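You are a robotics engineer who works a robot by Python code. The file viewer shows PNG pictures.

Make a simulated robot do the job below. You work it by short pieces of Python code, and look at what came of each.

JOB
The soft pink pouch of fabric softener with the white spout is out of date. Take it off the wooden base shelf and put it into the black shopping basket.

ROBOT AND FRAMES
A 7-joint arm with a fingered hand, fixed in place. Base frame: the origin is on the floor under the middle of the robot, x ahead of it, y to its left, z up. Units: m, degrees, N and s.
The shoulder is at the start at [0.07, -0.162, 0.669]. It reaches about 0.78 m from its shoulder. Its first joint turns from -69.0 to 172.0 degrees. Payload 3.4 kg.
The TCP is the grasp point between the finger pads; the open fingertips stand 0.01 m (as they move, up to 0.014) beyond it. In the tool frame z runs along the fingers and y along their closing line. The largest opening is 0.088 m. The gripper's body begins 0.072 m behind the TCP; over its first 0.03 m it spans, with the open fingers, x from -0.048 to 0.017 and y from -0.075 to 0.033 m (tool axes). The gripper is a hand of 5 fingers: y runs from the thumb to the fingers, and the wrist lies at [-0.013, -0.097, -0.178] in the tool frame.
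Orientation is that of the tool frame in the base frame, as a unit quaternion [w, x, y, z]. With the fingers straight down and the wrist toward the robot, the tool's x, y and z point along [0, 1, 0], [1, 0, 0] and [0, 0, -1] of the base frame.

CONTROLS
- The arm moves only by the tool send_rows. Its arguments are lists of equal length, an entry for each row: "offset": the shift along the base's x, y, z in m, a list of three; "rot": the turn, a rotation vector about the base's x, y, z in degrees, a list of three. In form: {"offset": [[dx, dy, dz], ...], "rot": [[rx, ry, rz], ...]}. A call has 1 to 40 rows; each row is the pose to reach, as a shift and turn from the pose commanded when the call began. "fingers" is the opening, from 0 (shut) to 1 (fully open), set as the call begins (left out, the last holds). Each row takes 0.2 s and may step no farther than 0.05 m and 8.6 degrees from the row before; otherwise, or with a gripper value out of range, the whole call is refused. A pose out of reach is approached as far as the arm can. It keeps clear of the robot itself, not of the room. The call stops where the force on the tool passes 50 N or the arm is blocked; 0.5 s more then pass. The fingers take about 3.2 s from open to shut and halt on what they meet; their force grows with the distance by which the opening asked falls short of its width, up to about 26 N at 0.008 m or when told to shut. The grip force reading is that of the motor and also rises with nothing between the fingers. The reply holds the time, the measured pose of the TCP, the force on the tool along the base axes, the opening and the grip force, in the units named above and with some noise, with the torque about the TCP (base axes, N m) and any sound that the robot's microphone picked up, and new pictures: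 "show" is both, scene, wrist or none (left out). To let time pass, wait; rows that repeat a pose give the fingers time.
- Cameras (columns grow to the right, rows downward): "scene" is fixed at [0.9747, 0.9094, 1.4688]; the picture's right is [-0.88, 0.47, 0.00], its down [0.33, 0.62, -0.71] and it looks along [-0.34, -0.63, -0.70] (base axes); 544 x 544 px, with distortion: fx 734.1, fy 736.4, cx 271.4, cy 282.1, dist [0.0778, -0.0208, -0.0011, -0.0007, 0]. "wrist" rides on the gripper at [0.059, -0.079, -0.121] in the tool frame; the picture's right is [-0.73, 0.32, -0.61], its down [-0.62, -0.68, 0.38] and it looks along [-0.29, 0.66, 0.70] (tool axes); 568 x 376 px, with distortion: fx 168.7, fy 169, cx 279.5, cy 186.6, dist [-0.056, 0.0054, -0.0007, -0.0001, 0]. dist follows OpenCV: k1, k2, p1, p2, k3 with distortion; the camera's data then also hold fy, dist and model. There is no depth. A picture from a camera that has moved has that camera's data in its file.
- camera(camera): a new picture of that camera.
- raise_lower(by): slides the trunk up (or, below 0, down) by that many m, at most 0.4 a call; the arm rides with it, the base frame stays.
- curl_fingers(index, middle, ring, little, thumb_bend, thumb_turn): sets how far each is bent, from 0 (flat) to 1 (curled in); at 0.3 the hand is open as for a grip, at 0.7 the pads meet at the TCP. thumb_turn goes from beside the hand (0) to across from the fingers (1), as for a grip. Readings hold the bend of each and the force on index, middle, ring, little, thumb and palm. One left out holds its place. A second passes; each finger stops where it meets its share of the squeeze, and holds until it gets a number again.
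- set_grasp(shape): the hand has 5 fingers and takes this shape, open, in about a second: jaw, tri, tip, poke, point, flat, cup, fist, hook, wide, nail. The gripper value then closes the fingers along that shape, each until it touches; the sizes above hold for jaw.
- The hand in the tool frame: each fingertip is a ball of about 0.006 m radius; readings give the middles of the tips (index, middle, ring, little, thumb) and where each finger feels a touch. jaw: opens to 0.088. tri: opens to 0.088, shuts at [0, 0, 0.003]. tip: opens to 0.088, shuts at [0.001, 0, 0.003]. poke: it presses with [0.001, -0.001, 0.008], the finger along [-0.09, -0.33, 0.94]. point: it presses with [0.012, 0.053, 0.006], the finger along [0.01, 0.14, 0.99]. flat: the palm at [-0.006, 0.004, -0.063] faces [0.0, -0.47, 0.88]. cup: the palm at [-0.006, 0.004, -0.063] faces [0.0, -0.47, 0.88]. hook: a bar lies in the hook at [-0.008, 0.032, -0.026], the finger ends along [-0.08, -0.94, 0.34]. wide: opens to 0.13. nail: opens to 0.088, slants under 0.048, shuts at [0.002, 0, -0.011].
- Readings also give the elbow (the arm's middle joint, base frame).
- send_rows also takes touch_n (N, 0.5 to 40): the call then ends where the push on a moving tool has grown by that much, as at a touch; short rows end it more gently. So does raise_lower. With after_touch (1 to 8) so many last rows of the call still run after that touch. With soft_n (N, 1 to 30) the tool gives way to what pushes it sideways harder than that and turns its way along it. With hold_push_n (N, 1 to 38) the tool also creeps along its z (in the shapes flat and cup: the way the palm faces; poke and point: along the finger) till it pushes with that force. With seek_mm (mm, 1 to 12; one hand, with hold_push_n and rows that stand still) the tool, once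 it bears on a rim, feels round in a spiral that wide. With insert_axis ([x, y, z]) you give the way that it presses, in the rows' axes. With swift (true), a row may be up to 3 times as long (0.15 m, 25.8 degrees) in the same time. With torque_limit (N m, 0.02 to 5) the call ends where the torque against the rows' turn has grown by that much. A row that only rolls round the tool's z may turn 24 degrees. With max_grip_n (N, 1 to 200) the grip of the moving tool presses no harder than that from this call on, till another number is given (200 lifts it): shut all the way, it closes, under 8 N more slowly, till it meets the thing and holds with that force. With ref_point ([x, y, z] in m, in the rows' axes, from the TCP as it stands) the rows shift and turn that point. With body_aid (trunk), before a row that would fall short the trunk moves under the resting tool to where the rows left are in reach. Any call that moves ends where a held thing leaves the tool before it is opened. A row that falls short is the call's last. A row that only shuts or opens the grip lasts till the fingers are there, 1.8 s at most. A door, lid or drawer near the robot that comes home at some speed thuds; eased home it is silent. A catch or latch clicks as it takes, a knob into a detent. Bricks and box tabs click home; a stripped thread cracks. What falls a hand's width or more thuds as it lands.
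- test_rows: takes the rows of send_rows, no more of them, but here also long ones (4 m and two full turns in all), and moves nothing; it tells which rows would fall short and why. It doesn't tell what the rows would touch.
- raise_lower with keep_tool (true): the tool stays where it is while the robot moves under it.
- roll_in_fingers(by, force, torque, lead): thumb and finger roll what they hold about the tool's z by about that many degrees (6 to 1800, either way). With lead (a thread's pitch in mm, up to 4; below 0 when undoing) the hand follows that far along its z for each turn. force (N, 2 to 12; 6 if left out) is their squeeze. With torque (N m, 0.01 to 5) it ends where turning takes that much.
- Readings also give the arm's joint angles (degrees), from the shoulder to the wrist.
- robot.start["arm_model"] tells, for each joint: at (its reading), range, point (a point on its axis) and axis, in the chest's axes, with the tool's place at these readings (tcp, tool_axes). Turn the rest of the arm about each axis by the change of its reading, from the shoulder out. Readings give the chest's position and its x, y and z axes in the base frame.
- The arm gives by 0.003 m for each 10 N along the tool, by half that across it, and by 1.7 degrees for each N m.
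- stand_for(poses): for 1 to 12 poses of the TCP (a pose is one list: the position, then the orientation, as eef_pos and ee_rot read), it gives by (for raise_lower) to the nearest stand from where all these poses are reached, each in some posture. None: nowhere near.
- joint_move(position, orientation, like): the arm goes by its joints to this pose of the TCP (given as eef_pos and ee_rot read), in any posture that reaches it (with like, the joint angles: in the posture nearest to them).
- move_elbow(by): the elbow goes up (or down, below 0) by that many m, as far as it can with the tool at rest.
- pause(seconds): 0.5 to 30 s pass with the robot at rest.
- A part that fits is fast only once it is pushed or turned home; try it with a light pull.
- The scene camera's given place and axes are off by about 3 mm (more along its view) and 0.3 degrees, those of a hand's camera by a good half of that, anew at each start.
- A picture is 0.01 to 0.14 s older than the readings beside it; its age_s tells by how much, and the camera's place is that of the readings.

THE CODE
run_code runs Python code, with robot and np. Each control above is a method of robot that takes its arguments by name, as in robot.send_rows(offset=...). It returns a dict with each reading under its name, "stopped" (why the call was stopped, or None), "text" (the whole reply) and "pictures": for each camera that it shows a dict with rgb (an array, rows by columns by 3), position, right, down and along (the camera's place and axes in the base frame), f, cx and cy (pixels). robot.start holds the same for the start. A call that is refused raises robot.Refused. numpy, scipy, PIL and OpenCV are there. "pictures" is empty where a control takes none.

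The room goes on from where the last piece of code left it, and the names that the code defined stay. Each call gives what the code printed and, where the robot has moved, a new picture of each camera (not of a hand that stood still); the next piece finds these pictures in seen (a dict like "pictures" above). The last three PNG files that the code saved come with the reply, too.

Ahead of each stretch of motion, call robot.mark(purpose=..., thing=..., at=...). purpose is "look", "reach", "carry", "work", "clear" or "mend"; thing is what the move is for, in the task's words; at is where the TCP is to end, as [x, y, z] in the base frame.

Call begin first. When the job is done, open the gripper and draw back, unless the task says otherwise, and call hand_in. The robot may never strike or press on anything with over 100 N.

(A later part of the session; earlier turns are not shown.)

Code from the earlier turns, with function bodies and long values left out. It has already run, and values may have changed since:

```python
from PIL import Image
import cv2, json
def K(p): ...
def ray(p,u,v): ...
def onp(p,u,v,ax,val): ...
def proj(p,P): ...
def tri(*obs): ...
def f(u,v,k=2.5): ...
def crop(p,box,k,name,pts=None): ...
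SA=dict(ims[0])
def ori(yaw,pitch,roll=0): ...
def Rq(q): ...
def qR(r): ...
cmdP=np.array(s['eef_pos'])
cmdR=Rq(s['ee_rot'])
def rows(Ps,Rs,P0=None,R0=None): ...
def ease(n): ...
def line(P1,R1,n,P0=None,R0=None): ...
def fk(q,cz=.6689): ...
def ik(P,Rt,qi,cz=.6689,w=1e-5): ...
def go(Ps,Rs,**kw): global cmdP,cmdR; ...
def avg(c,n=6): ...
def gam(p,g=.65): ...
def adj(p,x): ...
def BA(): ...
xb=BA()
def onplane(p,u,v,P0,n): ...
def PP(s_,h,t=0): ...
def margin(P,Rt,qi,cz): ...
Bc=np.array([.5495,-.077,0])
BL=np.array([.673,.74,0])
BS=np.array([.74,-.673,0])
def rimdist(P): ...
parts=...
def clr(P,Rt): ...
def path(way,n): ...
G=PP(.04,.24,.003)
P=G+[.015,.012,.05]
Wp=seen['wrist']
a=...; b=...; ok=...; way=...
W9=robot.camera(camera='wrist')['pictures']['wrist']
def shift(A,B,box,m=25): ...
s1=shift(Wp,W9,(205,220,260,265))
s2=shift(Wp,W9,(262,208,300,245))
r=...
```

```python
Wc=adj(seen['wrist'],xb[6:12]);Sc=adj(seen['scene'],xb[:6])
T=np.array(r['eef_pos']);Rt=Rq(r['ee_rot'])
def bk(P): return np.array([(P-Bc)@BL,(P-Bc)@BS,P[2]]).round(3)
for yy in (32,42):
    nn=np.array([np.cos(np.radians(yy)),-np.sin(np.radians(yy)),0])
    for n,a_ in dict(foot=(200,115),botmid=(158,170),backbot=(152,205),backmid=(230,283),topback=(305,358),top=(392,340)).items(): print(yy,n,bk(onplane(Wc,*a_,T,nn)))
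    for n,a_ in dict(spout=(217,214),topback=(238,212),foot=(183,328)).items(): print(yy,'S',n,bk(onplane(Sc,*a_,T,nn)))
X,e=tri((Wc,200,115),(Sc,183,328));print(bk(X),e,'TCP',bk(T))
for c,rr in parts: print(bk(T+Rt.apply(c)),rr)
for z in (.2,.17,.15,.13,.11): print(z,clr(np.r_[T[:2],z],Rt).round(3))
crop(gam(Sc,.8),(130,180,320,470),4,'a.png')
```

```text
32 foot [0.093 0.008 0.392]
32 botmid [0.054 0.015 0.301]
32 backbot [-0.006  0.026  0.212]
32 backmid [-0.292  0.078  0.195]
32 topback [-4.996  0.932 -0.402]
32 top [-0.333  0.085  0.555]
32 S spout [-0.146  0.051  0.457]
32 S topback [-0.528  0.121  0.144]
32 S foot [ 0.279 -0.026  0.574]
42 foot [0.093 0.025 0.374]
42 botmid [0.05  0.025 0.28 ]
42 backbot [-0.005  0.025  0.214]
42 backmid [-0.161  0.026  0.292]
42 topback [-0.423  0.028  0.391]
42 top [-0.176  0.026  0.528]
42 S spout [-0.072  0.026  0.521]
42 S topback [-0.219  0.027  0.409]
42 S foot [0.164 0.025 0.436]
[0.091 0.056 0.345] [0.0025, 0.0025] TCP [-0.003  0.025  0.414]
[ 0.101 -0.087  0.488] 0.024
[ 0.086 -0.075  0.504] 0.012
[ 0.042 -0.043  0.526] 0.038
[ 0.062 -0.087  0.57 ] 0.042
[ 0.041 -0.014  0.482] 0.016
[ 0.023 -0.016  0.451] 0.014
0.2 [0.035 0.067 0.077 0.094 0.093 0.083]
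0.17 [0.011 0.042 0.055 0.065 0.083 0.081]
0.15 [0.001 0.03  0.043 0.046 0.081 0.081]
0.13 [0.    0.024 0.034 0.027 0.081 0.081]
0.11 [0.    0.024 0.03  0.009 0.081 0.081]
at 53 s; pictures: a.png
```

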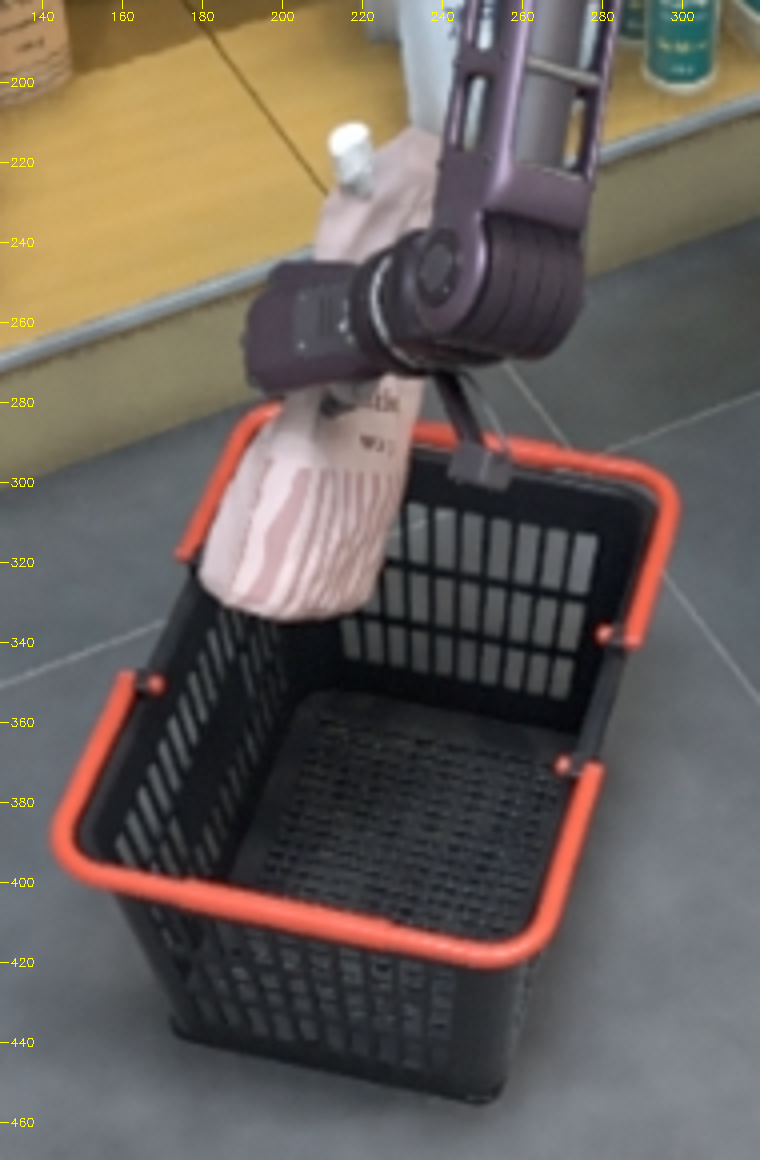

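```python
def BP(l,s_,z): return Bc+BL*l+BS*s_+np.array([0,0,z])
Pend=BP(.016,.048,.135)
robot.mark(purpose='carry',thing='soft pink pouch of fabric softener',at=Pend.tolist())
r=robot.raise_lower(by=-.15);print(r['text'])
cmdP=cmdP+[0,0,-.15]
a,b=path([(cmdP,30,56),(BP(0,.04,.225),26,57),(BP(-.002,.047,.18),24,57)],5)
c,d=path([(a[-1],24,57),(BP(-.002,.047,.158),24,57),(Pend,22,56)],5)
t=robot.test_rows(**rows(a+c,b+d))['text'];print(t,clr(Pend,d[-1]))
if t.startswith('every') and r['stopped'] is None: r=go(a,b)
```

```text
t: 56.2
eef_pos: [0.5666, -0.0963, 0.2643]
ee_rot: [0.143, 0.829, 0.479, -0.252]
force: [-0.3, 0.1, -8.2]
wrist_torque: [-0.06, 0.09, 0.02]
width: 0.0
grip_force: 17.0
shape: jaw
bend: [0.67, 0.71, 0.72, 0.72, 0.71, 0.96]
finger forces: [0.1, 0.1, 0.1, 0.0, 0.1, 0.0]
fingertips: [[0.0048, 0.0085, 0.0042], [-0.0086, 0.0043, 0.003], [-0.0233, -0.0001, -0.0009], [-0.0363, 0.0008, -0.0094], [0.0101, -0.0052, 0.0015]]
joint angles: [103.9, -4.1, -142.3, 68.4, -91.3, 80.5, -92.3]
elbow: [0.3699, -0.1252, 0.5711]
trunk travel left (down, up): [-0.006, 0.934]
chest position: [0.0004, 0.0001, 0.5201]
chest axes: [[1.0, 0.0, -0.0023], [0.0, 1.0, 0.0009], [0.0023, -0.0009, 1.0]]
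every row is in reach
fingertips at the last pose, as now bent (base frame): [[0.606, -0.099, 0.127], [0.598, -0.107, 0.135], [0.591, -0.115, 0.147], [0.589, -0.121, 0.162], [0.596, -0.09, 0.126]] [0.0089 0.0348 0.0507 0.0367 0.093  0.0938]
t: 57.9
eef_pos: [0.5854, -0.1104, 0.1784]
ee_rot: [0.153, 0.805, 0.522, -0.239]
force: [0.1, -0.2, -7.9]
wrist_torque: [-0.05, 0.06, -0.01]
width: 0.0
grip_force: 17.3
shape: jaw
bend: [0.67, 0.71, 0.72, 0.72, 0.71, 0.96]
finger forces: [0.1, 0.0, 0.0, 0.0, 0.0, 0.0]
fingertips: [[0.0048, 0.0085, 0.0042], [-0.0086, 0.0043, 0.003], [-0.0233, -0.0001, -0.0009], [-0.0363, 0.0008, -0.0094], [0.0101, -0.0052, 0.0015]]
joint angles: [89.1, -1.1, -137.2, 58.9, -107.5, 76.8, -95.4]
elbow: [0.3769, -0.1358, 0.4938]
joints allow a turn about the tool's z of: [10.0, -60.0]
trunk travel left (down, up): [-0.006, 0.934]
chest position: [0.0013, -0.0005, 0.5171]
chest axes: [[1.0, 0.0, -0.0025], [0.0, 1.0, 0.001], [0.0025, -0.001, 1.0]]
at 58 s; pictures: scene, wrist
```

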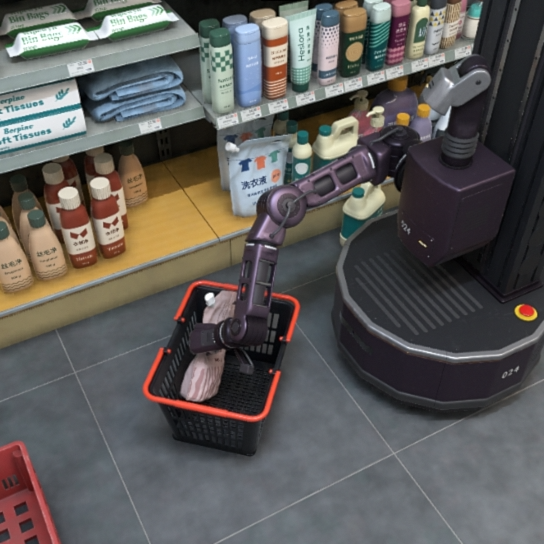

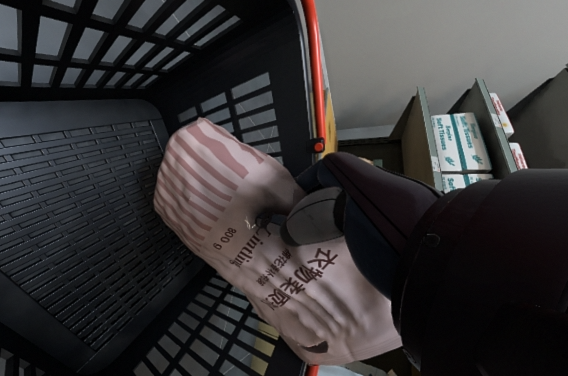

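```python
Pend=BP(.02,.048,.128)
c,d=path([(cmdP,24,57),(BP(0,.047,.155),24,57),(Pend,22,56)],6)
robot.mark(purpose='carry',thing='soft pink pouch of fabric softener',at=Pend.tolist())
r=go(c,d,touch_n=8)
```

```text
t: 61.3
eef_pos: [0.591, -0.1038, 0.1387]
ee_rot: [0.158, 0.797, 0.531, -0.242]
force: [-0.5, 0.5, 1.1]
wrist_torque: [-0.05, 0.12, -0.01]
width: 0.0
grip_force: 17.0
shape: jaw
bend: [0.68, 0.71, 0.72, 0.72, 0.71, 0.97]
finger forces: [0.0, 0.0, 0.0, 0.0, 0.1, 0.1]
fingertips: [[0.0042, 0.0077, 0.0038], [-0.0084, 0.0027, 0.0016], [-0.0233, -0.0001, -0.0009], [-0.0363, 0.0008, -0.0094], [0.0101, -0.0052, 0.0015]]
joint angles: [79.5, -3.6, -133.3, 46.7, -113.8, 75.4, -100.1]
elbow: [0.368, -0.1234, 0.4459]
joints allow a turn about the tool's z of: [10.0, -60.0]
trunk travel left (down, up): [-0.006, 0.934]
chest position: [0.0007, 0.0007, 0.5194]
chest axes: [[1.0, 0.0, -0.0011], [0.0, 1.0, 0.0007], [0.0011, -0.0007, 1.0]]
stopped in row 6: the force on the tool changed by as much as was asked; the commanded pose now lies on the row's line, as far along as the tool got
at 62 s; pictures: scene, wrist
```

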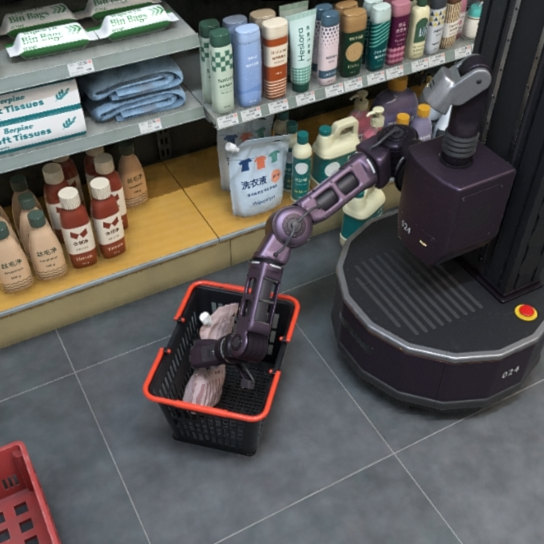

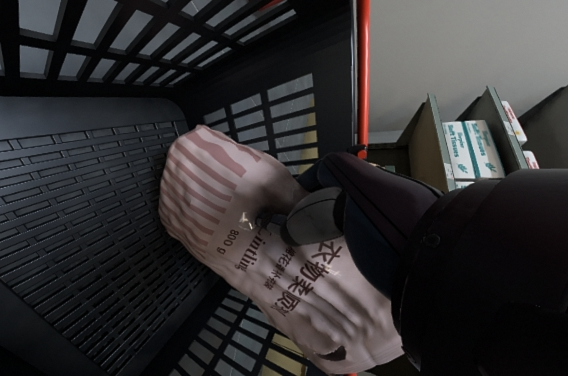

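```python
robot.mark(purpose='clear',thing='soft pink pouch of fabric softener',at=cmdP.tolist())
r=go([cmdP],[cmdR],fingers=.8)
```

```text
t: 62.9
eef_pos: [0.591, -0.1038, 0.1392]
ee_rot: [0.158, 0.796, 0.531, -0.242]
force: [0.8, 0.2, 0.6]
mean force: [0.37, 0.28, 0.17]
wrist_torque: [-0.01, 0.02, 0.03]
width: 0.0701
grip_force: 0.0
shape: jaw
bend: [0.37, 0.38, 0.38, 0.41, 0.38, 0.99]
finger forces: [0.0, 0.0, 0.0, 0.0, 0.0, 0.1]
fingertips: [[0.0049, 0.0421, 0.0029], [-0.009, 0.0409, 0.0031], [-0.0226, 0.0405, 0.0], [-0.036, 0.0382, -0.0114], [0.0007, -0.0426, 0.0025]]
joint angles: [79.6, -3.6, -133.3, 46.7, -113.7, 75.5, -100.3]
elbow: [0.368, -0.1234, 0.4459]
joints allow a turn about the tool's z of: [20.0, -60.0]
trunk travel left (down, up): [-0.006, 0.934]
chest position: [0.0007, 0.0007, 0.5194]
chest axes: [[1.0, 0.0, -0.0012], [0.0, 1.0, 0.0007], [0.0012, -0.0007, 1.0]]
at 63 s; pictures: scene, wrist
```

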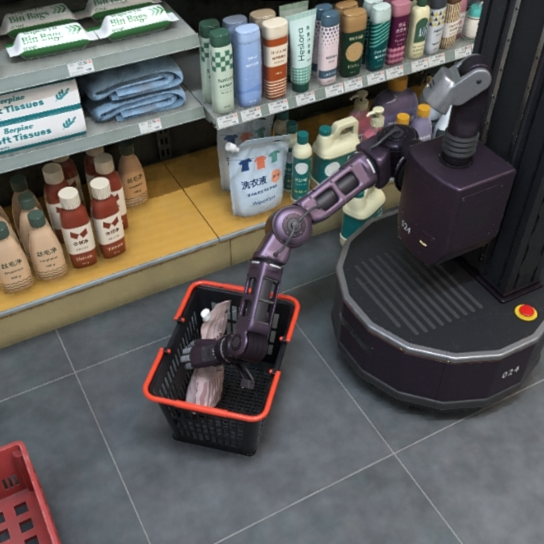

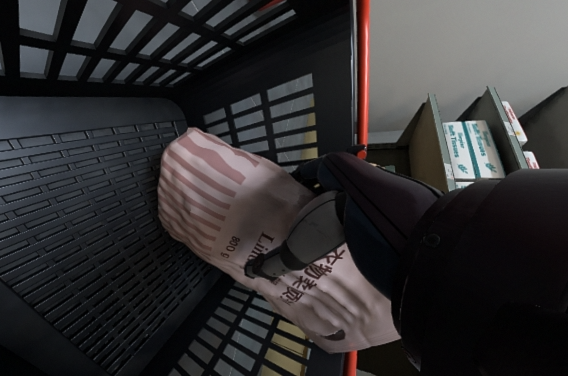

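```python
for pt in (62,68,74,80):
    way=[(cmdP,22.7,56.4),(BP(.022,.046,.18),23,57),(BP(.04,.04,.26),23,(57+pt)/2),(BP(.04,.035,.38),20,pt)]
    a,b=path(way,13)
    t=robot.test_rows(**rows(a,b))['text'];print(pt,t[:150])
    if t.startswith('every'):
        print(np.min([clr(p,q) for p,q in zip(a,b)],0))
        robot.mark(purpose='clear',thing='soft pink pouch of fabric softener',at=way[-1][0].tolist())
        r=go(a,b);break
```

```text
62 every row is in reach
fingertips at the last pose, as now bent (base frame): [[0.644, -0.082, 0.372], [0.639, -0.093, 0.379], [0.636, -0.104, 0.388], 
[0.0111 0.0404 0.0573 0.0507 0.0923 0.0934]
t: 66.6
eef_pos: [0.6025, -0.0703, 0.378]
ee_rot: [0.143, 0.794, 0.556, -0.199]
force: [-1.0, -0.1, 0.9]
wrist_torque: [-0.03, -0.01, -0.02]
width: 0.0694
grip_force: 0.1
shape: jaw
bend: [0.38, 0.38, 0.38, 0.4, 0.39, 0.99]
finger forces: [0.1, 0.0, 0.0, 0.0, 0.0, 0.1]
fingertips: [[0.0052, 0.0412, 0.003], [-0.009, 0.0409, 0.0031], [-0.0222, 0.0414, 0.0001], [-0.0358, 0.0401, -0.0117], [0.0002, -0.0421, 0.0019]]
joint angles: [114.0, 0.6, -130.8, 68.4, -94.4, 81.5, -106.5]
elbow: [0.3612, -0.1422, 0.6275]
joints allow a turn about the tool's z of: [10.0, -50.0]
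trunk travel left (down, up): [-0.006, 0.934]
chest position: [0.0007, 0.0007, 0.5194]
chest axes: [[1.0, 0.0, -0.0012], [0.0, 1.0, 0.0007], [0.0012, -0.0007, 1.0]]
at 67 s; pictures: scene, wrist
```

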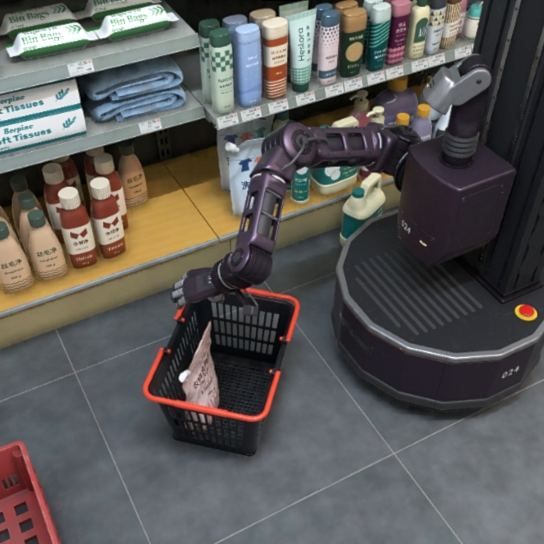

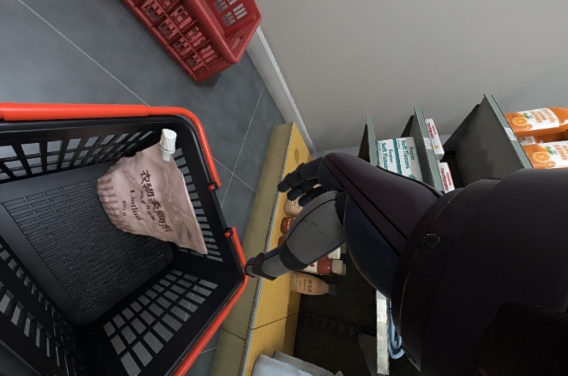

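```python
Wp=seen['wrist'];SE=avg('scene',4);WE=robot.camera(camera='wrist')['pictures']['wrist']
print(shift(Wp,WE,(100,130,205,250)))
D=np.abs(SE['rgb'].astype(int)-SA['rgb']).max(2)
Image.fromarray(np.hstack([SE['rgb'],np.repeat(np.clip(D*3,0,255).astype(np.uint8)[...,None],3,2)])).resize((1632,816)).save('a.png')
```

```text
(0, 0, 1.0)
at 67 s; pictures: a.png
```

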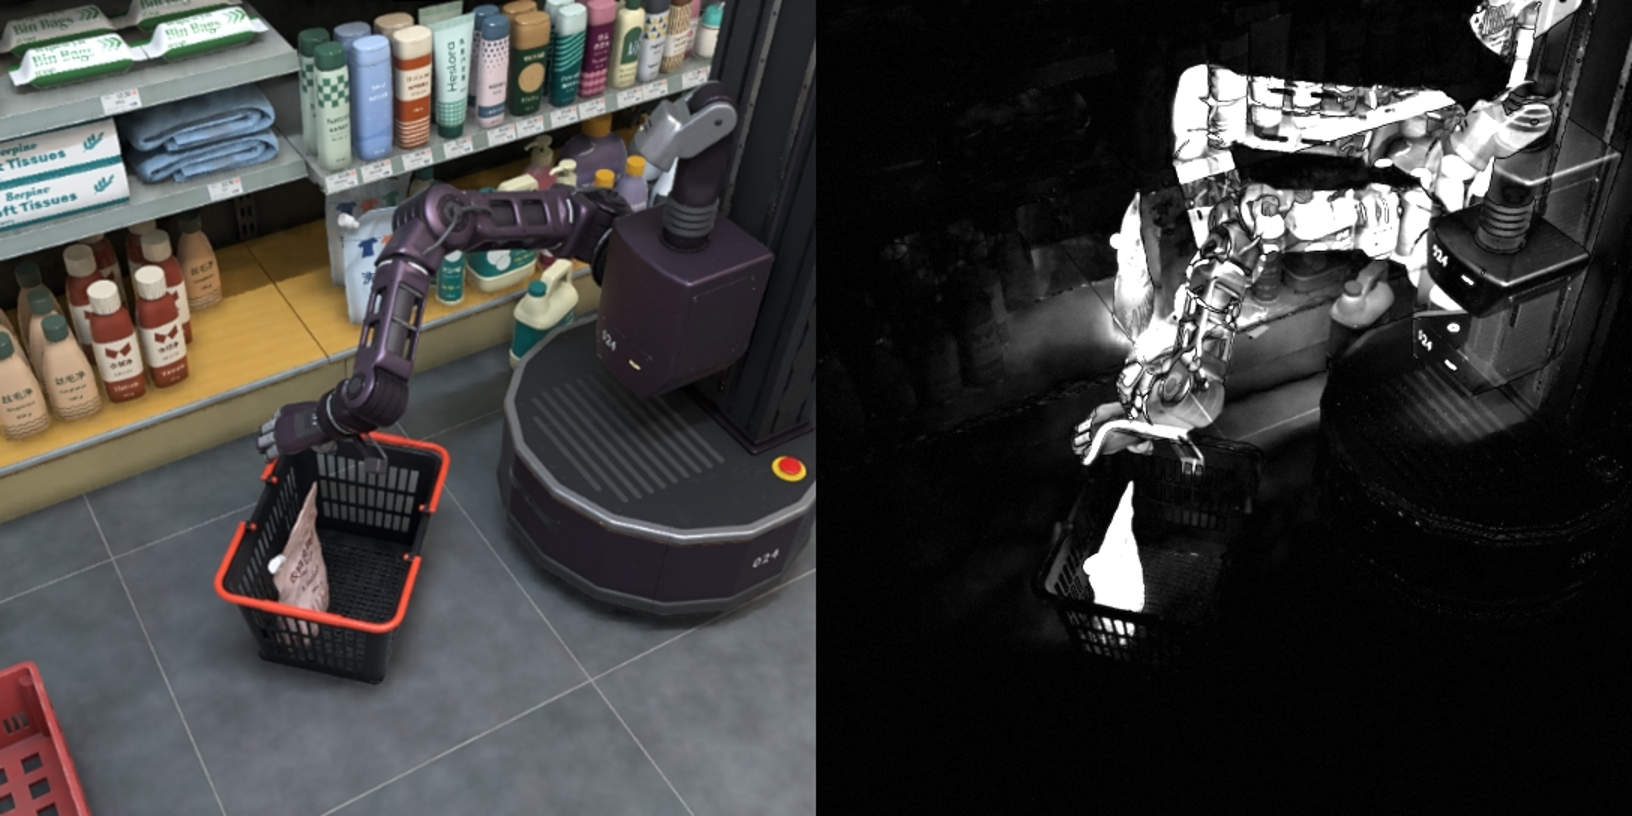

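Request:
hand_in()

```text
Handed in.
```

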